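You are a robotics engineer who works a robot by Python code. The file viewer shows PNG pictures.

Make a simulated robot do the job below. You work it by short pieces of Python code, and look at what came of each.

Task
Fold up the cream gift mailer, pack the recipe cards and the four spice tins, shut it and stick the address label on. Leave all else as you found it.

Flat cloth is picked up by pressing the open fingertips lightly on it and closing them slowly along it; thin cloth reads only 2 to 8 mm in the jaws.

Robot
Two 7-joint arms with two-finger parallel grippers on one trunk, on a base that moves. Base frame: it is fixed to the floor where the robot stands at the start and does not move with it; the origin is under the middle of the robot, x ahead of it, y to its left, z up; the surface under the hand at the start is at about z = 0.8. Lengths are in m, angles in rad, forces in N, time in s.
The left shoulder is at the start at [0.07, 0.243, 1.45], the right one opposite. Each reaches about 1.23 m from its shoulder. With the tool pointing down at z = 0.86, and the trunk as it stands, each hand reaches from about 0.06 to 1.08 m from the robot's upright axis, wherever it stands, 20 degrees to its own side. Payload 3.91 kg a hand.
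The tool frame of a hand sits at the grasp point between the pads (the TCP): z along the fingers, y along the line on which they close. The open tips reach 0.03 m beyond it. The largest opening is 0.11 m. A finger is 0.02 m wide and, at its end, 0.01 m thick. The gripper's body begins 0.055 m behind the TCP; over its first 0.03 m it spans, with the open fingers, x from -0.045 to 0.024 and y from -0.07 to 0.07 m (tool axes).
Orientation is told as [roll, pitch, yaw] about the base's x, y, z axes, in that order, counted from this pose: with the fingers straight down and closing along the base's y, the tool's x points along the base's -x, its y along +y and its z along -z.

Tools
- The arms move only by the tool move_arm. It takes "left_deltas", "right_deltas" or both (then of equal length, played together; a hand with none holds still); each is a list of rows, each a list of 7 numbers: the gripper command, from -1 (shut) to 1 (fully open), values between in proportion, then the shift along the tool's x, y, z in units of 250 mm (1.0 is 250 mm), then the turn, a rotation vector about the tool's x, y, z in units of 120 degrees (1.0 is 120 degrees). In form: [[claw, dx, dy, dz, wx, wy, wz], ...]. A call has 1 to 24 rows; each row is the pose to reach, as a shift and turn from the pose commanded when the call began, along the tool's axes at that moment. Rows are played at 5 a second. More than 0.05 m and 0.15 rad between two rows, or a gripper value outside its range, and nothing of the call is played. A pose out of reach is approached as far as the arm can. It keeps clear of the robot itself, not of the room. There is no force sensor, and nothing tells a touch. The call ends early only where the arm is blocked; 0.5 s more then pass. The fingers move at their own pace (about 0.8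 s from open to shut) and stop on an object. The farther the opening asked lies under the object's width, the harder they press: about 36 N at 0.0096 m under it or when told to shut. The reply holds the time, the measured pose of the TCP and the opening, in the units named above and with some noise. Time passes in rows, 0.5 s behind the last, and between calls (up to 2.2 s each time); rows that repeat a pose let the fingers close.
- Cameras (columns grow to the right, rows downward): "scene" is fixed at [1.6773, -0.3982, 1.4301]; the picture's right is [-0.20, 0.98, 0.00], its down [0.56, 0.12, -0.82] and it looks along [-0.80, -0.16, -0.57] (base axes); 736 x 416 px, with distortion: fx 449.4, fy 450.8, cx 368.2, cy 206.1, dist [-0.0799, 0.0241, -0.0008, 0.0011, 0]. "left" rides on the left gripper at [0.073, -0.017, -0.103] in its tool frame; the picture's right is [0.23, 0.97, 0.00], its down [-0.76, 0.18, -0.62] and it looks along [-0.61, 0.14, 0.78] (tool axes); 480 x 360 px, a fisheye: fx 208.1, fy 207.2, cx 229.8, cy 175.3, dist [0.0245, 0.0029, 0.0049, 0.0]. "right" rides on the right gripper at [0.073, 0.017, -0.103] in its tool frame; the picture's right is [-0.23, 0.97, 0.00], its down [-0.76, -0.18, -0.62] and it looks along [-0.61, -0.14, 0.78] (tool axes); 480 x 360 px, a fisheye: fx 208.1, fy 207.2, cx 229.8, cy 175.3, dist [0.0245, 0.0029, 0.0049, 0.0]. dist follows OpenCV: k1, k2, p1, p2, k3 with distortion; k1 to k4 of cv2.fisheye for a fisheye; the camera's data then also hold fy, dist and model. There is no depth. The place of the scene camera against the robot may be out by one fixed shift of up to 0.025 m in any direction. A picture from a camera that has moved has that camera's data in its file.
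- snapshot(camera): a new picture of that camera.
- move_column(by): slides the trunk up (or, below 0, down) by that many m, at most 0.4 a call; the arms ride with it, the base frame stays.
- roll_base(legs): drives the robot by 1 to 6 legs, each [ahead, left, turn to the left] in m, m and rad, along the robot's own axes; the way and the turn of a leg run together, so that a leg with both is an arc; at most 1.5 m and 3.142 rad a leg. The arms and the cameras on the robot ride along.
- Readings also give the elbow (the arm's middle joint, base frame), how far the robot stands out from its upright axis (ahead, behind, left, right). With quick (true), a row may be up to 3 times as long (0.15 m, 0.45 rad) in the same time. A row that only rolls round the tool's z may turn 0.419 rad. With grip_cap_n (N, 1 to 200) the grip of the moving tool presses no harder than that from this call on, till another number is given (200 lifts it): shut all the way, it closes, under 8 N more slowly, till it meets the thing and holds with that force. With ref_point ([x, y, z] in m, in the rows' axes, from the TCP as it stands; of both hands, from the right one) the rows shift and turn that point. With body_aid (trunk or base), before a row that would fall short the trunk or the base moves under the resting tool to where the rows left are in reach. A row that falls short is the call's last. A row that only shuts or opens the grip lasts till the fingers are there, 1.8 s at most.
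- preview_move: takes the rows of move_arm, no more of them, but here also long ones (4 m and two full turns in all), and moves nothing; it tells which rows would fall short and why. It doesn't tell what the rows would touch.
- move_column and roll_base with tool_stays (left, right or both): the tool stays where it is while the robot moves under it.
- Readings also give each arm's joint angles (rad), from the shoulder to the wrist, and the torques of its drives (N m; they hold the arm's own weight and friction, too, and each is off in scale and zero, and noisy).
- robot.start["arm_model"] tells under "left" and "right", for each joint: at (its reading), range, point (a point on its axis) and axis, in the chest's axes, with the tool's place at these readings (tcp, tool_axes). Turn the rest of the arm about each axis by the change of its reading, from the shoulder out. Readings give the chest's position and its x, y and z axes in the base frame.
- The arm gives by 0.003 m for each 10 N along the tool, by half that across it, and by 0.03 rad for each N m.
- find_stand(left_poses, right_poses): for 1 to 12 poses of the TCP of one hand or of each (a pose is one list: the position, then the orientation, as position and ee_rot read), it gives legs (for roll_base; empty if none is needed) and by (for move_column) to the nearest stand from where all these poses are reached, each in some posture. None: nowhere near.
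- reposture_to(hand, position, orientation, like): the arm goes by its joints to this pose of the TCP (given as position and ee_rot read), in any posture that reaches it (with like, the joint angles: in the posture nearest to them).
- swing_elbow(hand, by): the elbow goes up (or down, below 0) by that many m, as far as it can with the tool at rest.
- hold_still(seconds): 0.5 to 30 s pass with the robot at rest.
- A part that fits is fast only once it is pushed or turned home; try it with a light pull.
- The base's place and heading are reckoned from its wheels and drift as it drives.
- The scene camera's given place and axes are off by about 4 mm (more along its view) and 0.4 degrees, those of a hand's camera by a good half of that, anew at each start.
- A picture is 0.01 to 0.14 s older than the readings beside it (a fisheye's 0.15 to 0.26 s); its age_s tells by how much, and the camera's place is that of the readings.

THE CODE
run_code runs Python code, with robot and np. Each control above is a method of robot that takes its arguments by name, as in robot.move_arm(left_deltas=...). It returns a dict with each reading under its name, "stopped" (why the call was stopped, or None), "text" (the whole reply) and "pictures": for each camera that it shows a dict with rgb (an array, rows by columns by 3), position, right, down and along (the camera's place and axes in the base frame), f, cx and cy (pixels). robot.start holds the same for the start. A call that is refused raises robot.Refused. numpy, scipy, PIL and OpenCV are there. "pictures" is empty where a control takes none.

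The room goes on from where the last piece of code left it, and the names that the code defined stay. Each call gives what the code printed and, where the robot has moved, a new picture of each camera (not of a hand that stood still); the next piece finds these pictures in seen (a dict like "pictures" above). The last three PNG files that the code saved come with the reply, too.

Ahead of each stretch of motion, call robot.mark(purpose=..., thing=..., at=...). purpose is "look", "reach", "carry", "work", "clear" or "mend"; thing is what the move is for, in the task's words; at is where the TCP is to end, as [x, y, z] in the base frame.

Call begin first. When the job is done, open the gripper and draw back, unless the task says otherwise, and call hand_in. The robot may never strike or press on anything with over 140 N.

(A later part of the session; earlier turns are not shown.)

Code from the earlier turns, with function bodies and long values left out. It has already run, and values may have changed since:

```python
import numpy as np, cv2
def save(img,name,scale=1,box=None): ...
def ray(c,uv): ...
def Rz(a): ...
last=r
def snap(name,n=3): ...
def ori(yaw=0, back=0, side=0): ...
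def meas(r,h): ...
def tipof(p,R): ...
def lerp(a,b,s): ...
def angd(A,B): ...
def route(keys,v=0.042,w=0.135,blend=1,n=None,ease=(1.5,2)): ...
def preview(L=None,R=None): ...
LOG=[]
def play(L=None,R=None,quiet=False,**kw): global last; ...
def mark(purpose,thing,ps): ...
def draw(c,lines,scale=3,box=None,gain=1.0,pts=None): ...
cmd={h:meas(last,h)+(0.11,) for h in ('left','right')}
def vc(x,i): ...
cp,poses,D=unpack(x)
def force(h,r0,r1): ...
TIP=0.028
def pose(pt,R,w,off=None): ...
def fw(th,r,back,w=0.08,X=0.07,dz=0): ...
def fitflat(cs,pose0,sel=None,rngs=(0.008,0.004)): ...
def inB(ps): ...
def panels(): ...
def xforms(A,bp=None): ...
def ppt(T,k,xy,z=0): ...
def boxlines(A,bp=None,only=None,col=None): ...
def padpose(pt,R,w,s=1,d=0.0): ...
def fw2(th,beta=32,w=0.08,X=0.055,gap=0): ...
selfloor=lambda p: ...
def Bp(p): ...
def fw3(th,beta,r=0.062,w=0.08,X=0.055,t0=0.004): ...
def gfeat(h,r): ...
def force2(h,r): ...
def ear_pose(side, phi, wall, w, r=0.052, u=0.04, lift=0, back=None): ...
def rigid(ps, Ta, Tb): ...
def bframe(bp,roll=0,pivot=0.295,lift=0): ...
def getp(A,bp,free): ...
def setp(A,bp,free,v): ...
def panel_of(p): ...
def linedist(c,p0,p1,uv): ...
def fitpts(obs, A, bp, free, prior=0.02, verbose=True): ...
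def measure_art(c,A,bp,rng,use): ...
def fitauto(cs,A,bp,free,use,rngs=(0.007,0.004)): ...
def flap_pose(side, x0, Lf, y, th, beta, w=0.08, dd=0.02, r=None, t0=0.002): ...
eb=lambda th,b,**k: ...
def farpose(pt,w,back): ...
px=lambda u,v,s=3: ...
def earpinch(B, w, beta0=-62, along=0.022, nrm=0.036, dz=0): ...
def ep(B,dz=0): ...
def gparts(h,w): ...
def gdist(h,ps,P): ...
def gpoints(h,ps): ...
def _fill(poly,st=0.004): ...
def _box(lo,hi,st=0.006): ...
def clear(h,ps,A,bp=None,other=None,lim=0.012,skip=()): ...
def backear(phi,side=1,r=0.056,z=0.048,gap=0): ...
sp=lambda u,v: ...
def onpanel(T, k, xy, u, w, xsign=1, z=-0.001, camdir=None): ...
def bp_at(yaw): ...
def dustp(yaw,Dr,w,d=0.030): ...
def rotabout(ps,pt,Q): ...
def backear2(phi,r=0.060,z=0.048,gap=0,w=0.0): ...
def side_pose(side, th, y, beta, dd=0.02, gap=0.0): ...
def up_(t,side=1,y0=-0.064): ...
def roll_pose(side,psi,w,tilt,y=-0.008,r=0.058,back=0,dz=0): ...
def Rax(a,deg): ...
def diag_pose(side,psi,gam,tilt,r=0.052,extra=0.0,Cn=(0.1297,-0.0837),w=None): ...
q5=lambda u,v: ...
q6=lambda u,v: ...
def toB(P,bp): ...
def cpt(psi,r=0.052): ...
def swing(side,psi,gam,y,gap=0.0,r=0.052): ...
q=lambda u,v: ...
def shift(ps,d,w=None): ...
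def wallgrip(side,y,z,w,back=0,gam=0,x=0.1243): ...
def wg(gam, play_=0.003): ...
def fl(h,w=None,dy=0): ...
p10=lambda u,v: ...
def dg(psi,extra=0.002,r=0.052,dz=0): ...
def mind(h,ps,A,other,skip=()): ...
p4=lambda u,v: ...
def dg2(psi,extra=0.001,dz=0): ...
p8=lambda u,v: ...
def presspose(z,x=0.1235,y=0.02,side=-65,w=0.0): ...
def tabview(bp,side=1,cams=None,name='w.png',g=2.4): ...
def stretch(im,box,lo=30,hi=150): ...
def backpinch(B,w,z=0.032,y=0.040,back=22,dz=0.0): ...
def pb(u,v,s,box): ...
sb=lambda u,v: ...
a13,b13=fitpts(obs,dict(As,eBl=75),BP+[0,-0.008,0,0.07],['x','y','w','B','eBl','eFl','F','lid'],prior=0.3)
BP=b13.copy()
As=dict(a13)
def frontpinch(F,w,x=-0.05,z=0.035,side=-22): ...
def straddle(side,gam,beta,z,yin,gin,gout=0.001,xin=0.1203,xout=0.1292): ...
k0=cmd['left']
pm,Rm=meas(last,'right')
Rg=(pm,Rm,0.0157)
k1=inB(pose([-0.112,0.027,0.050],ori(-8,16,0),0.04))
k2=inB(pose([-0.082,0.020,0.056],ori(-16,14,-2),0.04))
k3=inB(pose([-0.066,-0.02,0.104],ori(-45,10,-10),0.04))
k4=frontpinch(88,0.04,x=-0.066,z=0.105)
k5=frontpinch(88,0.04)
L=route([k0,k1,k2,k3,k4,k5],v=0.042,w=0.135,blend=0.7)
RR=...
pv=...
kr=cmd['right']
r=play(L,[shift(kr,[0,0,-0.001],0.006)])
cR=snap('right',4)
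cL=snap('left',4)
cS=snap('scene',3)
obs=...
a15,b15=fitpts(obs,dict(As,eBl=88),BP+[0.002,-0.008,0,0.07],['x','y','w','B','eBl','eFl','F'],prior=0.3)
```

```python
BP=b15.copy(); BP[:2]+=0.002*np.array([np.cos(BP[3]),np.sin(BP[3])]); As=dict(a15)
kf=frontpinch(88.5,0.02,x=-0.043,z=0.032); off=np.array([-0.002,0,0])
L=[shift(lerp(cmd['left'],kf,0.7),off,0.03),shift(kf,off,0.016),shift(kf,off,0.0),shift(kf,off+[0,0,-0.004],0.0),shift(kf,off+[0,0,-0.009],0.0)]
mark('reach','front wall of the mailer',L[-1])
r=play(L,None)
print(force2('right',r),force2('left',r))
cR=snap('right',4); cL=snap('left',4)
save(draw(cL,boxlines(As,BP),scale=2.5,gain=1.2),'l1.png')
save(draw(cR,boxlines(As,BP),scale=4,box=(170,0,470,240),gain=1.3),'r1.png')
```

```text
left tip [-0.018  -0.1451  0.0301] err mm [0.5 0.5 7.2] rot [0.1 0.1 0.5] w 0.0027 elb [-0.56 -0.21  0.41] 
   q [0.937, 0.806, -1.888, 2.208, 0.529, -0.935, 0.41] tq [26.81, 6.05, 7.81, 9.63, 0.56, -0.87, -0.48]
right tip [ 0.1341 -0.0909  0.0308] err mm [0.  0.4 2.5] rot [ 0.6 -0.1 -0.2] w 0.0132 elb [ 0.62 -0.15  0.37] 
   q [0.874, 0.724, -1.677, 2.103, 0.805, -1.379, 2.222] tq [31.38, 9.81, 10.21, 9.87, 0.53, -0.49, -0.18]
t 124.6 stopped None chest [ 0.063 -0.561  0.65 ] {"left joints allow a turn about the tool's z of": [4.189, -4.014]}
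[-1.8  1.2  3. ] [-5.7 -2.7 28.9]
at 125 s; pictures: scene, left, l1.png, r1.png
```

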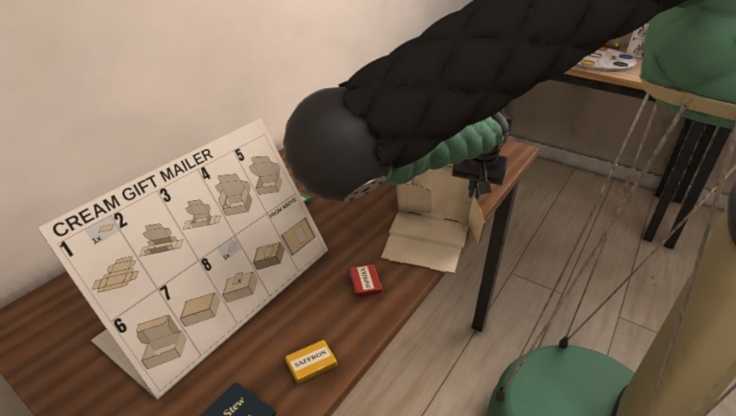

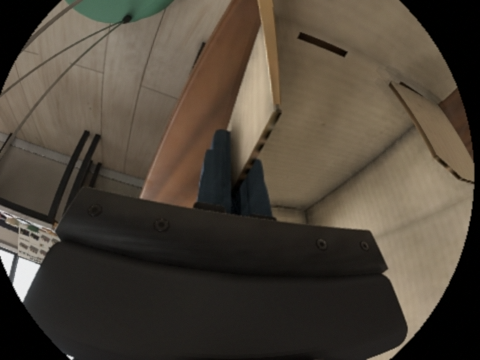

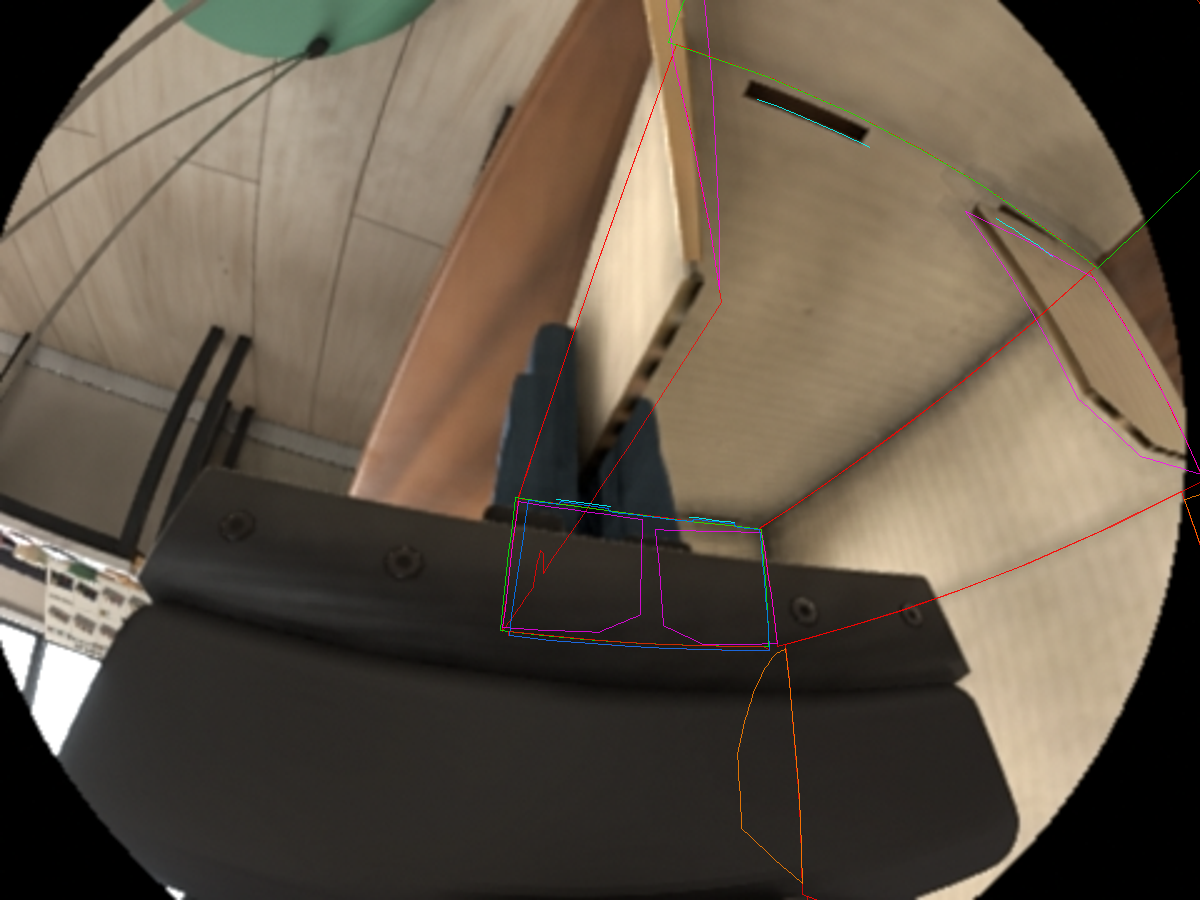

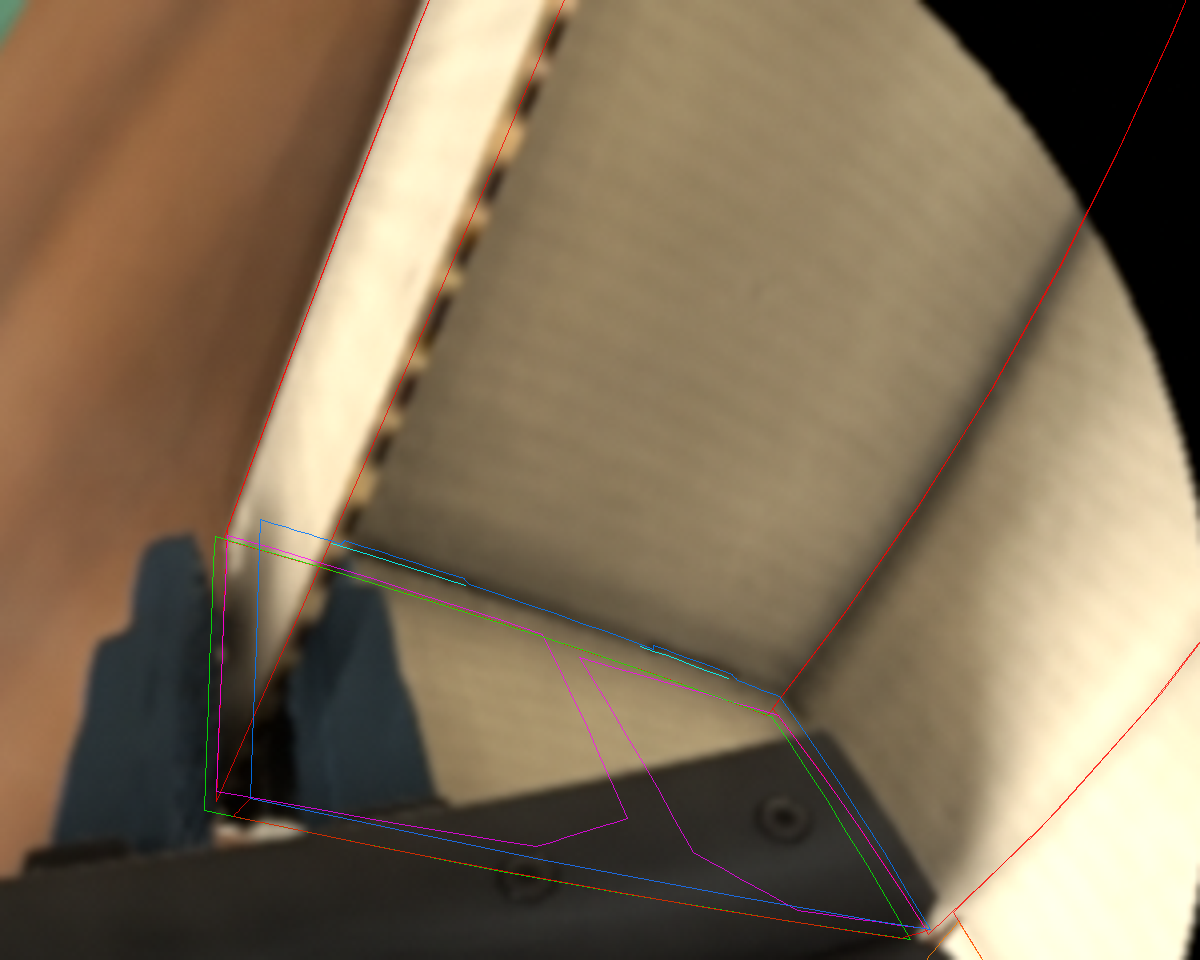

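```python
kr=cmd['right']
RR=[shift(kr,[0,0,0],0.030),straddle(1,52,0,0.031,-0.067,0.004,gout=-0.002),straddle(1,44.5,0,0.031,-0.065,0.006,0.0015),straddle(1,37,0,0.031,-0.060,0.007,0.0015),straddle(1,29.5,1.5,0.031,-0.053,0.007,0.0015),straddle(1,22,4,0.030,-0.045,0.007,0.0015),straddle(1,14.8,7.5,0.028,-0.036,0.006,0.0015),straddle(1,8,12,0.025,-0.027,0.005,0.0015),straddle(1,2.5,16.5,0.022,-0.019,0.004,0.0015),straddle(1,0,18,0.020,-0.015,0.002,0.001)]
pv=kr
for k in RR: print(toB(tipof(k[0],k[1]),BP).round(4),round(k[2],4),round(angd(pv[1],k[1]),3),clear('right',k,dict(As,Ir=110),BP,cmd['left'])); pv=k
mark('mend','right double wall of the mailer',RR[-1])
r=play(None,RR)
print(force2('right',r),force2('left',r))
cR=snap('right',4); cL=snap('left',4)
save(draw(cL,boxlines(As,BP),scale=2.5,gain=1.2),'l1.png')
save(draw(cR,boxlines(As,BP)+fl('right'),scale=3,gain=1.3),'r1.png')
```

```text
[[ 0.1168 -0.0796  0.0263]] 0.03 0.0 ['F/fin- 9', 'eFr/tip+ 8', 'Sr/tip- 7', 'tr/fin+ 4', 'Ir/tip+ 1']
[[ 0.1217 -0.0841  0.029 ]] 0.0413 0.11 ['F/tip+ 9', 'eFr/tip+ 9', 'Sr/fin+ 12', 'tr/fin+ 4', 'Ir/tip+ 2']
[[ 0.1225 -0.0799  0.029 ]] 0.0406 0.131 ['F/tip+ 10', 'eFr/tip+ 11', 'tr/fin+ 6', 'Ir/tip+ 3']
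[[ 0.122  -0.0711  0.029 ]] 0.0349 0.131 ['F/fin- 9', 'eFr/fin- 9', 'Sr/tip- 6', 'tr/fin+ 7', 'Ir/tip+ 4']
[[ 0.1223 -0.0609  0.029 ]] 0.0301 0.133 ['F/fin- 7', 'eFr/fin- 6', 'Sr/fin- 3', 'tr/fin- 3', 'Ir/tip+ 4']
[[ 0.1227 -0.0503  0.028 ]] 0.0264 0.138 ['eFr/fin- 6', 'Sr/fin- 3', 'tr/fin- 3', 'Ir/tip+ 4']
[[ 0.1234 -0.0391  0.026 ]] 0.0221 0.14 ['eFr/fin- 6', 'Sr/fin- 3', 'tr/fin- 3', 'Ir/tip+ 2']
[[ 0.1239 -0.0284  0.023 ]] 0.0181 0.142 ['eFr/fin- 6', 'Sr/fin- 3', 'tr/fin- 3', 'Ir/tip+ 2']
[[ 0.1239 -0.0194  0.02  ]] 0.0141 0.124 ['eFr/fin- 6', 'Sr/fin- 3', 'tr/fin- 3', 'Ir/tip+ 0']
[[ 0.1242 -0.015   0.018 ]] 0.0099 0.051 ['eFr/fin- 5', 'Sr/fin- 2', 'tr/fin- 2', 'Ir/tip+ -2']
left tip [-0.0192 -0.1434  0.0301] err mm [-0.5  1.8  7.2] rot [0.8 0.4 1.3] w 0.0029 elb [-0.56 -0.21  0.4 ] 
   q [0.927, 0.806, -1.881, 2.208, 0.506, -0.946, 0.429] tq [27.85, 4.61, 7.19, 12.75, 1.56, -1.32, -0.81]
right tip [ 0.1203 -0.0278  0.0215] err mm [0.1 0.4 1.6] rot [-0.1 -0.4  0.4] w 0.0109 elb [ 0.6  -0.1   0.42] 
   q [1.04, 0.698, -1.901, 2.073, 0.518, -1.173, 1.401] tq [38.64, 10.59, 12.37, 7.28, -0.41, -0.52, 0.09]
t 127.4 stopped None chest [ 0.062 -0.561  0.65 ] {"right joints allow a turn about the tool's z of": [2.967, -4.887]}
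[-3.5 -3.6  0.6] [-3.5  1.  23.1]
at 127 s; pictures: scene, right, l1.png, r1.png
```

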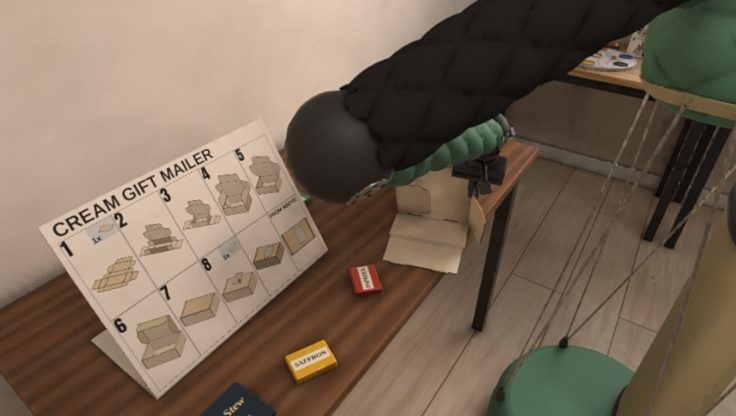

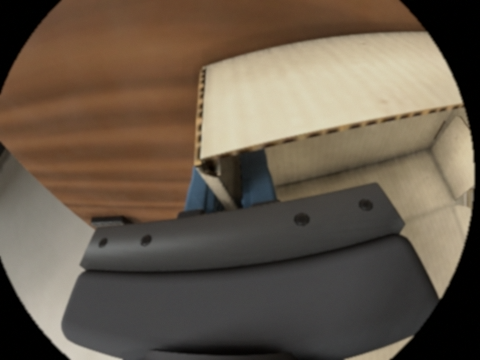

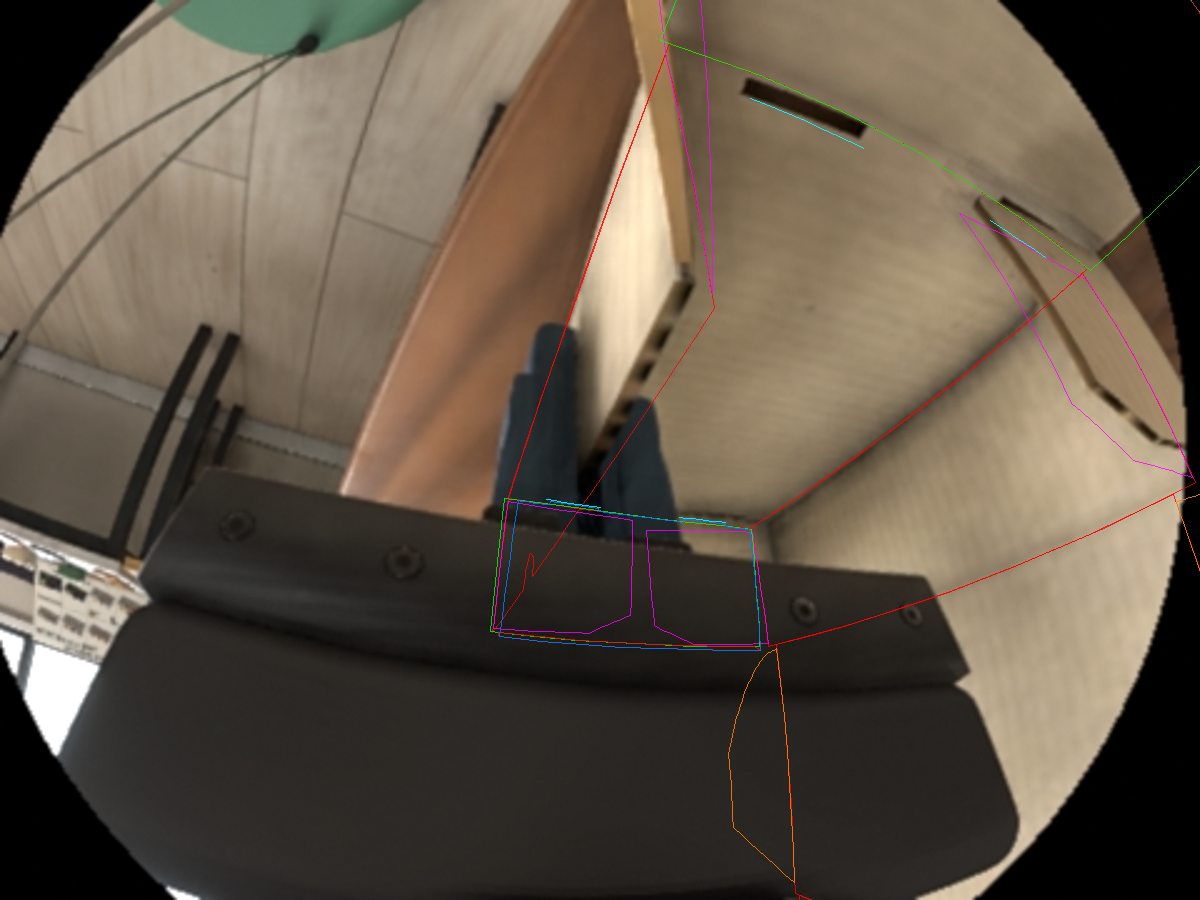

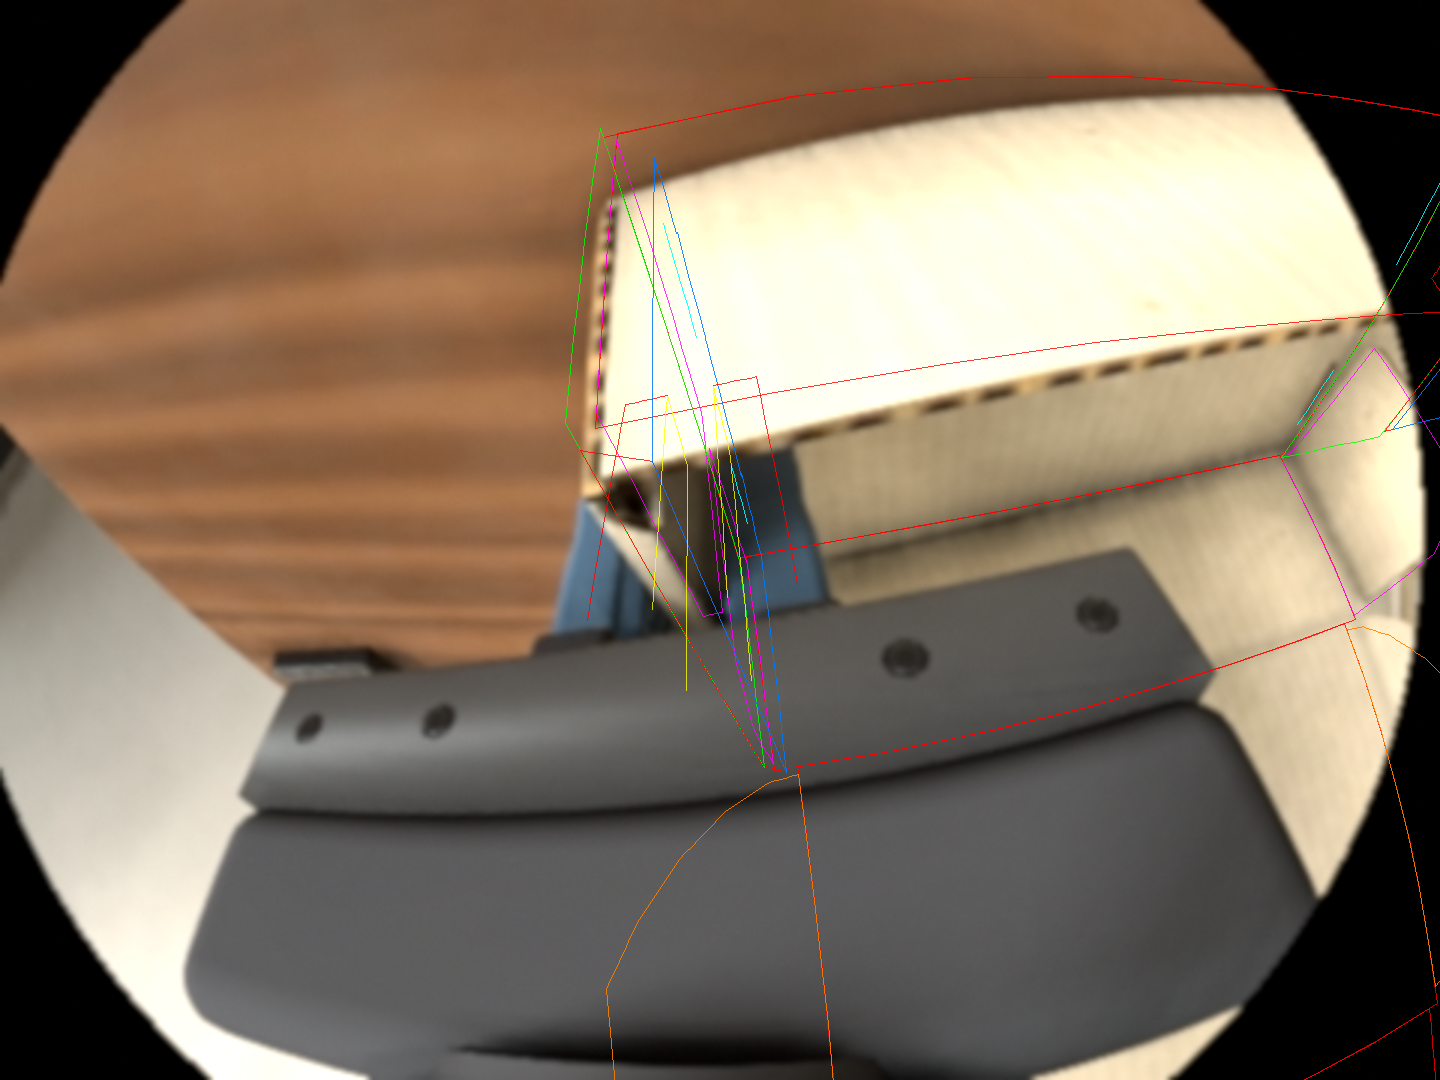

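```python
cR=snap('right',10)
obs=[(cR,'F',(D['wx'],-D['fy']),px(613,200)),(cR,'F',(D['wx'],-D['fw']),px(598,483)),(cR,'F',((0,-D['fy']),(0.1,-D['fy'])),px(1000,108)),(cR,'F',((0,-D['fy']),(0.1,-D['fy'])),px(1270,95)),(cR,'F',((0,-D['fw']),(0.1,-D['fw'])),px(1035,386)),(cR,'F',((0,-D['fw']),(0.1,-D['fw'])),px(1380,322)),
(cR,'floor',((0,0.080),(0.1,0.080)),px(850,560)),(cR,'B',(-0.124,0.082),px(1293,450)),(cR,'B',((0,D['bw']),(0.1,D['bw'])),px(1280,642)),(cR,'Sr',(D['so'],-0.0832),px(588,497)),
(cL,'floor',(-D['slx'],-0.026),px(866,129,2.5)),(cL,'floor',(-D['slx'],-0.059),px(745,86,2.5)),(cL,'floor',(-D['slx'],0.026),px(1002,202,2.5)),(cL,'eBl',(-D['ex'],0.0845),px(977,202,2.5)),(cL,'eBl',(-D['ex'],0.144),px(1093,386,2.5)),(cL,'eBl',(-0.178,0.1565),px(1158,441,2.5)),(cL,'F',(-D['wx'],-D['fw']),px(686,275,2.5))]
a16,b16=fitpts(obs,dict(As),BP+[0,0.005,0,0.05],['x','y','w','B','eBl','F','Sr'],prior=0.3)
cc=dict(cR,rgb=np.clip(cR['rgb']/255,0,1)**0.6*300)
save(cc['rgb'],'r2.png',14,(180,135,270,220))
save(draw(cc,boxlines(a16,b16,only=['F','Sr','tr','Ir','eFr']),scale=14,box=(180,135,270,220)),'r1.png')
for h in ('left','right'):
    p,R=meas(last,h); print(h,'tip in box',toB(tipof(p,R),b16), clear(h,(p,R,last[h+'_grip_width']),a16,b16))
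```

```text
res [ 9.1 -6.5 12.3 -1.3  0.3  1.4  2.5  3.1 -3.4  0.4  0.6  1.6 -0.1 -0.5  0.1  1.7  1.2  0.8 -0.5  0.  -2.7 -2.7  0.   0.1  0.3  1.4 -3.2  6.5] [-0.0091 -0.0518  0.002   0.3824] {'F': 87.4, 'eFr': 90, 'eFl': -24.5, 'eBl': 92.2, 'B': 84.8, 'eBr': 90, 'Dr': 0, 'ry': 0, 'rx': 0, 'lid': 0.2, 'Sr': 87.6, 'tr': 66, 'Ir': 113}
left tip in box [[-0.0436 -0.0813  0.0281]] ['F/fin- -0']
right tip in box [[ 0.129  -0.026   0.0195]] ['eFr/tip+ 2', 'Sr/fin- 2', 'tr/fin+ 2', 'Ir/tip+ -2']
at 127 s; pictures: r2.png, r1.png
```

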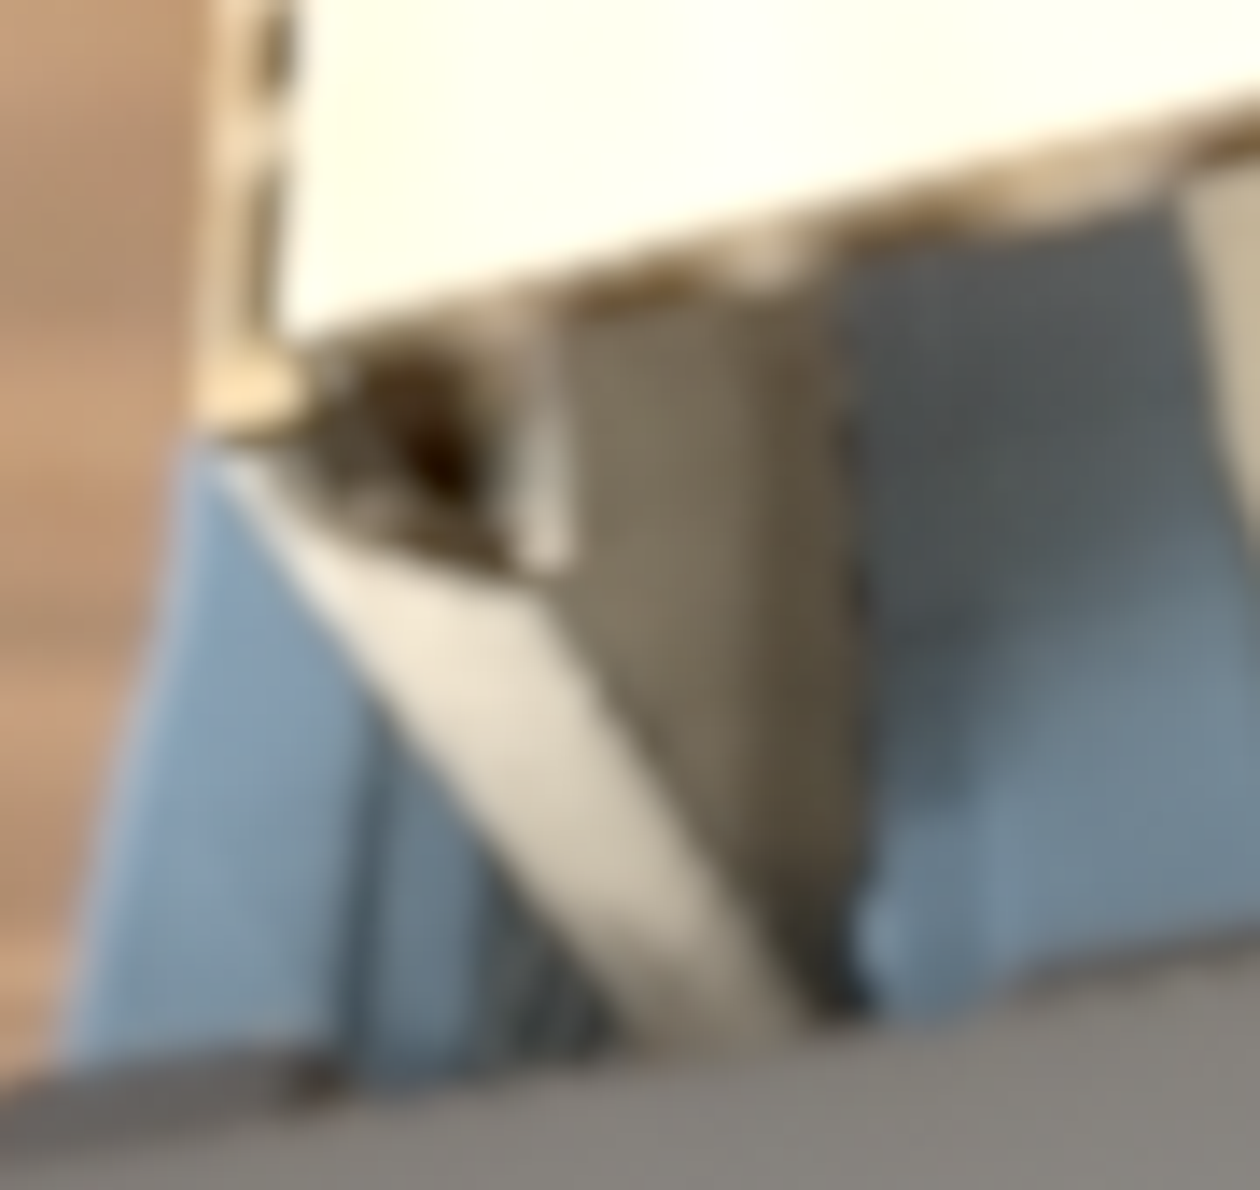

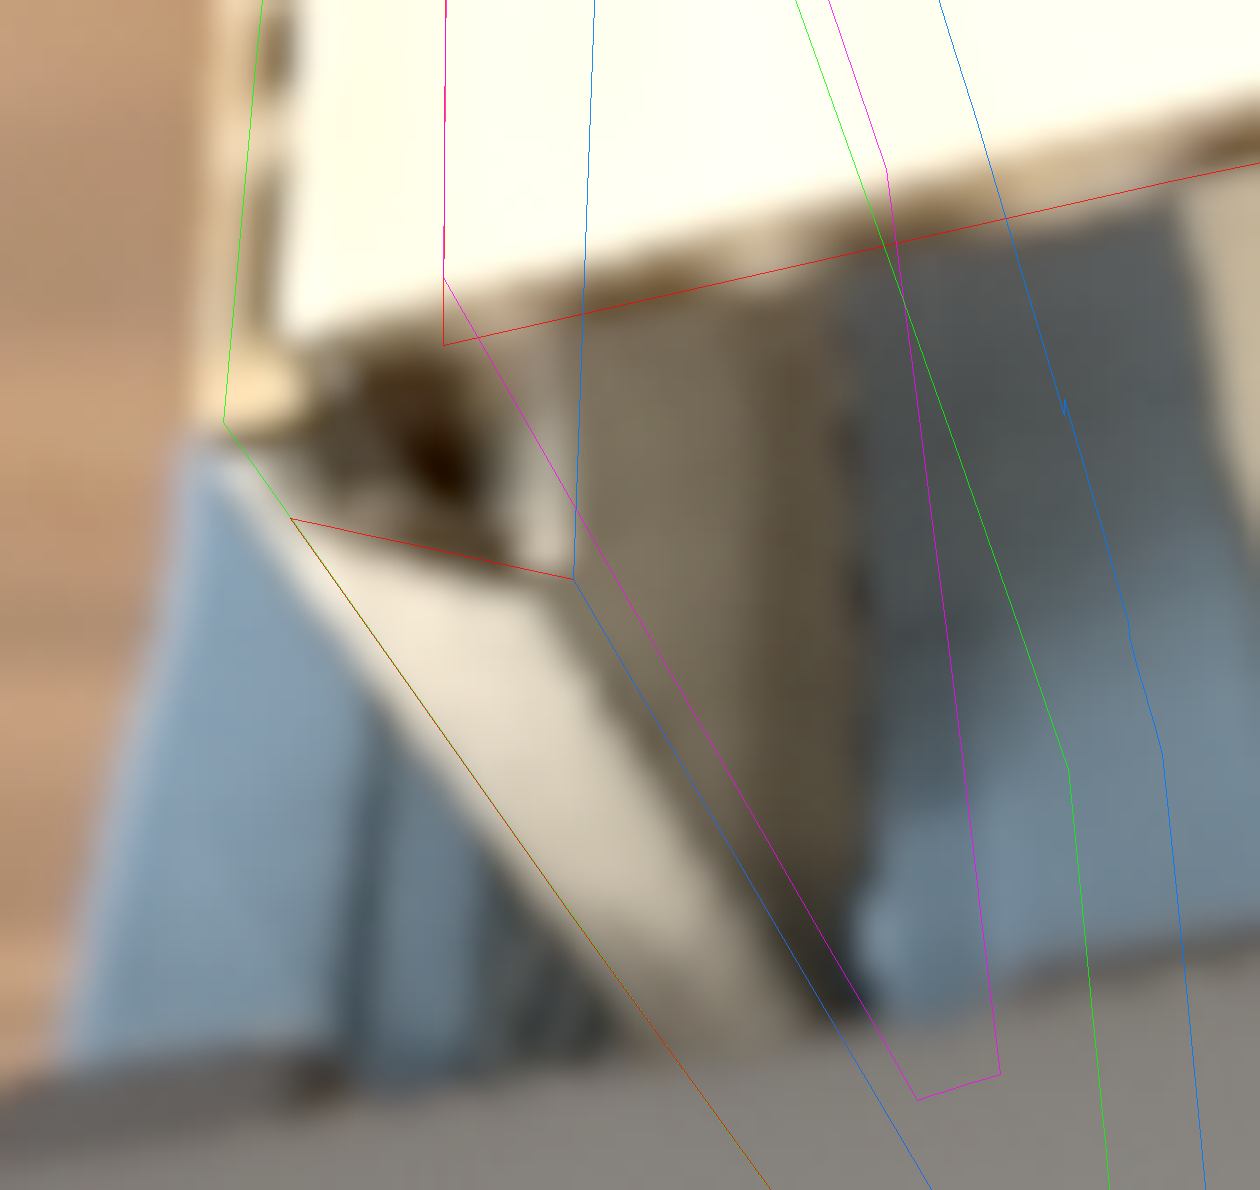

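```python
aR,bR=fitpts([o for o in obs if o[0] is cR],dict(As,F=88),b16,['x','y','w','B','F'],prior=0.3)
p,R=meas(last,'right'); print(toB(tipof(p,R),bR))
BP=bR.copy(); xw=float(toB(tipof(p,R),bR)[0,0])
R_=[wallgrip(1,-0.021,0.016,0.0099,18,1.5,x=xw),wallgrip(1,-0.018,0.011,0.0099,18,0.5,x=xw),wallgrip(1,-0.018,0.006,0.0065,18,0,x=xw),wallgrip(1,-0.018,0.001,0.0065,18,0,x=xw),wallgrip(1,-0.018,-0.003,0.0065,18,0,x=xw)]
print(toB(tipof(*cmd['right'][:2]),bR))
mark('work','top of the right double wall of the mailer',R_[-1])
r=play(None,R_)
print(force2('right',r),force2('left',r)); print([k for k in r.keys()][15:])
p,R=meas(last,'right'); print('tip',toB(tipof(p,R),bR),'rail edge',toB(p+R@[0.024,0,-0.055],bR))
cR=snap('right',10); cL=snap('left',6)
cc=dict(cR,rgb=np.clip(cR['rgb']/255,0,1)**0.6*300)
save(cc['rgb'],'r2.png',10,(170,130,290,230))
save(draw(cL,boxlines(As,BP),scale=2.5,gain=1.2),'l1.png')
```

```text
res [ 3.5 -3.5 -0.1  0.   0.1  0.3 -0.2  0.4 -3.2  0.3 -0.3  0.7 -0.5  1.6] [-0.0062 -0.0514  0.002   0.3953] {'F': 86.3, 'eFr': 90, 'eFl': -24.5, 'eBl': 92.6, 'B': 89.7, 'eBr': 90, 'Dr': 0, 'ry': 0, 'rx': 0, 'lid': 0.2, 'Sr': 90, 'tr': 66, 'Ir': 113}
[[ 0.1258 -0.0269  0.0195]]
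[[ 0.1255 -0.0272  0.018 ]]
left tip [-0.0187 -0.1437  0.03  ] err mm [-0.   1.6  7. ] rot [0.7 0.3 1.2] w 0.0029 elb [-0.56 -0.21  0.4 ] 
   q [0.929, 0.805, -1.883, 2.204, 0.51, -0.942, 0.426] tq [24.97, 5.96, 7.05, 13.23, 0.77, -0.02, -0.81]
right tip [ 0.115  -0.0189  0.0104] err mm [-2.2  0.6 13.5] rot [-0.  -0.7  0.1] w 0.0099 elb [ 0.6  -0.1   0.42] 
   q [1.04, 0.686, -1.908, 2.033, 0.529, -1.129, 1.333] tq [25.82, 12.41, 0.82, -0.68, 0.62, -0.72, -0.29]
t 128.7 stopped None chest [ 0.061 -0.563  0.652] {"right joints allow a turn about the tool's z of": [3.142, -4.887]}
[-2.7 -4.2 28.8] [-6.1  1.2 24.9]
["right joints allow a turn about the tool's z of", 'trunk travel left (down, up)', 'robot x, y, heading', 'stands out', 'chest position', 'chest axes', 'pictures']
tip [[ 0.1243 -0.0167  0.0084]] rail edge [[ 0.1235 -0.0648  0.0802]]
at 129 s; pictures: scene, right, r2.png, l1.png
```

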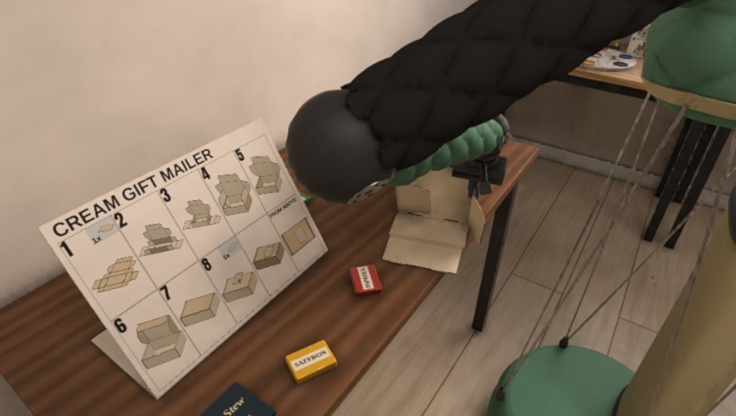

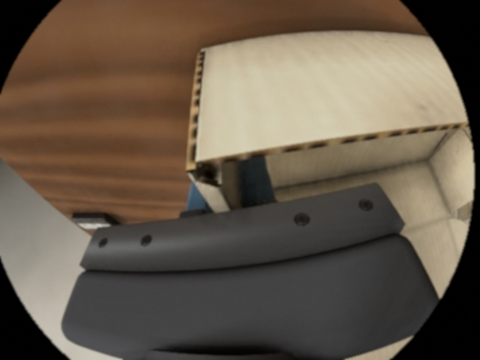

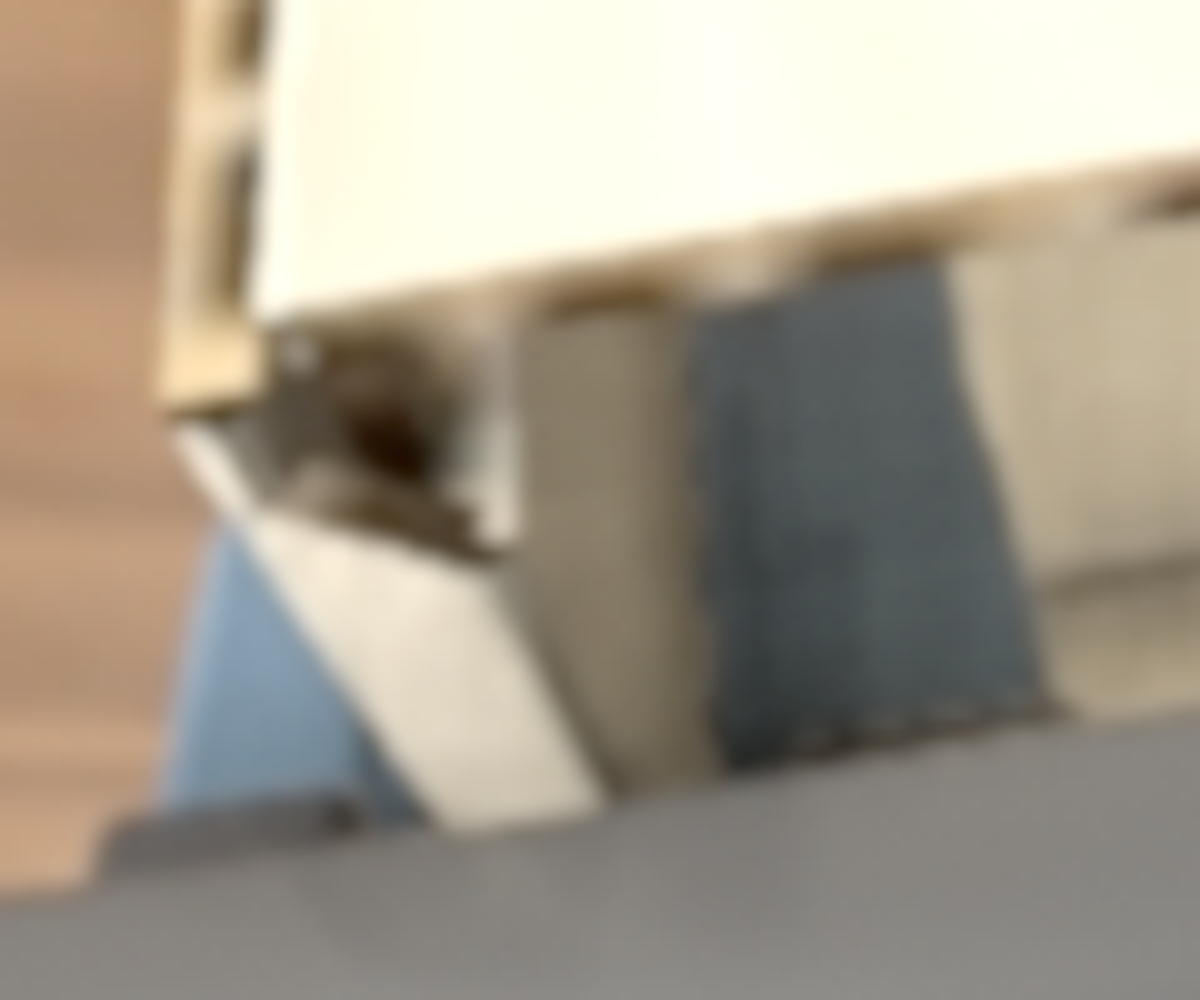

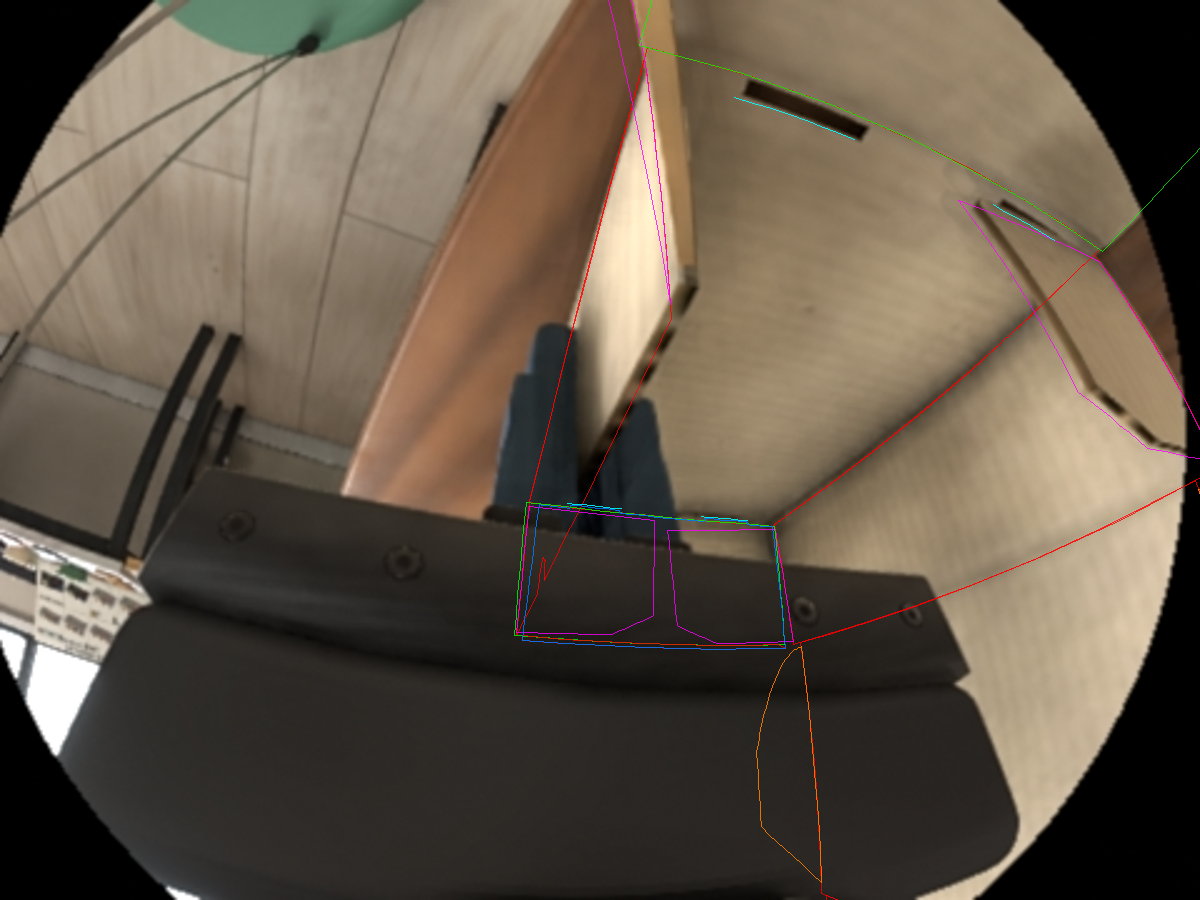

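```python
def camfrom(rd,h):
    c0={'left':cL,'right':cR}[h]; p0,R0_=meas(last,h); p,R=meas(rd,h); c=dict(c0)
    c['position']=p+R@(R0_.T@(c0['position']-p0))
    for k in ('right','down','along'): c[k]=R@(R0_.T@c0[k])
    return c
for cm,rd in LOG[-12:]: print(rd['clock'],end=' ')
def rdat(t): return min(LOG,key=lambda x:abs(x[1]['clock']-t))[1]
def intool(c,uv,rd,h):
    p,R=meas(rd,h); return (c['position']-p)@R, ray(c,uv)[0]@R
print()
# own camera: rail silhouette
for uv in [(240,207),(300,194),(378,183),(97,228)]:
    o,v=intool(cR,uv,last,'right'); print(uv,[ (x,(o+v*(x-o[0])/v[0]).round(4)) for x in (0.024,0.018,0.012)])
rd=rdat(112.0); c=camfrom(rd,'right')
for nm,uv in [('rail corner',px(1262,355)),('rail corner top',px(1340,312)),('rail edge',px(1345,590)),('block',px(1288,597)),('block2',px(1305,755))]:
    o,v=intool(c,uv,rd,'left'); print(nm,[ (o+v*(x-o[0])/v[0]).round(4) for x in (0.024,0.018,0.012)])
rd=rdat(109.5); c=camfrom(rd,'left')
for nm,uv in [('a',px(987,222)),('b',px(930,250)),('c',px(850,228)),('blk1',px(852,282)),('blk2',px(783,312)),('tipa',px(1115,180)),('tipb',px(1050,203))]:
    o,v=intool(c,uv,rd,'right'); print(nm,o.round(3),[ (o+v*(y-o[1])/v[1]).round(4) for y in (0.06,0.05,0.018,0.008,-0.008)])
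```

```text
105.3 106.1 109.5 110.9 112.0 113.9 116.0 119.1 122.9 124.6 127.4 128.7 
(240, 207) [(0.024, array([ 0.024 ,  0.006 , -0.0562])), (0.018, array([ 0.018 ,  0.0049, -0.0506])), (0.012, array([ 0.012 ,  0.0039, -0.045 ]))]
(300, 194) [(0.024, array([ 0.024 ,  0.0257, -0.0553])), (0.018, array([ 0.018 ,  0.0271, -0.0496])), (0.012, array([ 0.012 ,  0.0285, -0.0439]))]
(378, 183) [(0.024, array([ 0.024 ,  0.0533, -0.0578])), (0.018, array([ 0.018 ,  0.058 , -0.0525])), (0.012, array([ 0.012 ,  0.0628, -0.0471]))]
(97, 228) [(0.024, array([ 0.024 , -0.0545, -0.0574])), (0.018, array([ 0.018, -0.063, -0.052])), (0.012, array([ 0.012 , -0.0715, -0.0466]))]
rail corner [array([ 0.024 ,  0.055 , -0.0567]), array([ 0.018 ,  0.0599, -0.0558]), array([ 0.012 ,  0.0647, -0.055 ])]
rail corner top [array([ 0.024 ,  0.0536, -0.0744]), array([ 0.018 ,  0.0584, -0.0745]), array([ 0.012 ,  0.0632, -0.0747])]
rail edge [array([ 0.024 ,  0.0062, -0.0561]), array([ 0.018 ,  0.0084, -0.0552]), array([ 0.012 ,  0.0106, -0.0544])]
block [array([ 0.024 ,  0.0086, -0.0464]), array([ 0.018 ,  0.0109, -0.045 ]), array([ 0.012 ,  0.0132, -0.0436])]
block2 [array([ 0.024 , -0.0167, -0.0449]), array([ 0.018 , -0.0158, -0.0434]), array([ 0.012 , -0.0149, -0.0419])]
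a [ 0.058  0.08  -0.114] [array([ 0.0316,  0.06  , -0.0703]), array([ 0.0185,  0.05  , -0.0485]), array([-0.0237,  0.018 ,  0.0214]), array([-0.0369,  0.008 ,  0.0432]), array([-0.0579, -0.008 ,  0.0782])]
b [ 0.058  0.08  -0.114] [array([ 0.0245,  0.06  , -0.0693]), array([ 0.0077,  0.05  , -0.0469]), array([-0.0458,  0.018 ,  0.0247]), array([-0.0626,  0.008 ,  0.047 ]), array([-0.0893, -0.008 ,  0.0828])]
c [ 0.058  0.08  -0.114] [array([ 0.0245,  0.06  , -0.0793]), array([ 0.0078,  0.05  , -0.062 ]), array([-0.0457,  0.018 , -0.0064]), array([-0.0624,  0.008 ,  0.011 ]), array([-0.0891, -0.008 ,  0.0388])]
blk1 [ 0.058  0.08  -0.114] [array([ 0.014 ,  0.06  , -0.0693]), array([-0.0079,  0.05  , -0.047 ]), array([-0.078 ,  0.018 ,  0.0245]), array([-0.1   ,  0.008 ,  0.0468]), array([-0.135 , -0.008 ,  0.0826])]
blk2 [ 0.058  0.08  -0.114] [array([ 0.0023,  0.06  , -0.0694]), array([-0.0255,  0.05  , -0.0471]), array([-0.1143,  0.018 ,  0.0244]), array([-0.142 ,  0.008 ,  0.0467]), array([-0.1864, -0.008 ,  0.0824])]
tipa [ 0.058  0.08  -0.114] [array([ 0.043 ,  0.06  , -0.0695]), array([ 0.0354,  0.05  , -0.0472]), array([0.0113, 0.018 , 0.0241]), array([0.0038, 0.008 , 0.0463]), array([-0.0083, -0.008 ,  0.082 ])]
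tipb [ 0.058  0.08  -0.114] [array([ 0.0373,  0.06  , -0.0695]), array([ 0.0269,  0.05  , -0.0472]), array([-0.0064,  0.018 ,  0.024 ]), array([-0.0168,  0.008 ,  0.0463]), array([-0.0334, -0.008 ,  0.0819])]
at 129 s; pictures: none, as the robot has not moved
```

```python
R_=[wallgrip(1,-0.018,-0.003,0.0100,18,0,x=xw),wallgrip(1,-0.018,-0.006,0.0100,18,0,x=xw),wallgrip(1,-0.018,-0.009,0.0100,18,0,x=xw)]
r=play(None,R_)
print(force2('right',r),force2('left',r)); print([k for k in r.keys()][15:])
p,R=meas(last,'right'); print('tip',toB(tipof(p,R),bR),'rail edge',toB(p+R@[0.023,0,-0.0565],bR))
cR=snap('right',10); cL=snap('left',6)
cc=dict(cR,rgb=np.clip(cR['rgb']/255,0,1)**0.6*300)
save(cc['rgb'],'r2.png',10,(170,130,290,230))
save(draw(cL,boxlines(As,BP),scale=2.5,gain=1.2),'l1.png')
```

```text
left tip [-0.0192 -0.1439  0.0291] err mm [-0.5  1.2  6.1] rot [1.  0.3 1.3] w 0.0029 elb [-0.56 -0.21  0.4 ] 
   q [0.929, 0.805, -1.883, 2.204, 0.51, -0.942, 0.426] tq [27.68, 4.16, 6.6, 14.38, 2.02, -1.57, -0.77]
right tip [ 0.1147 -0.0216  0.0059] err mm [-2.4 -1.5 15.1] rot [-1.  -0.7  0.2] w 0.0119 elb [ 0.59 -0.1   0.42] 
   q [1.051, 0.681, -1.918, 2.026, 0.553, -1.117, 1.326] tq [22.83, 10.62, -1.11, -3.85, 0.11, -0.14, -0.19]
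t 129.8 stopped None chest [ 0.062 -0.563  0.65 ] {"right joints allow a turn about the tool's z of": [3.142, -4.887]}
[ 1.6 -7.7 39.9] [-2.2  3.5 20.4]
["right joints allow a turn about the tool's z of", 'trunk travel left (down, up)', 'robot x, y, heading', 'stands out', 'chest position', 'chest axes', 'pictures']
tip [[ 0.1231 -0.019   0.0039]] rail edge [[ 0.123  -0.0655  0.0781]]
at 130 s; pictures: scene, right, r2.png, l1.png
```

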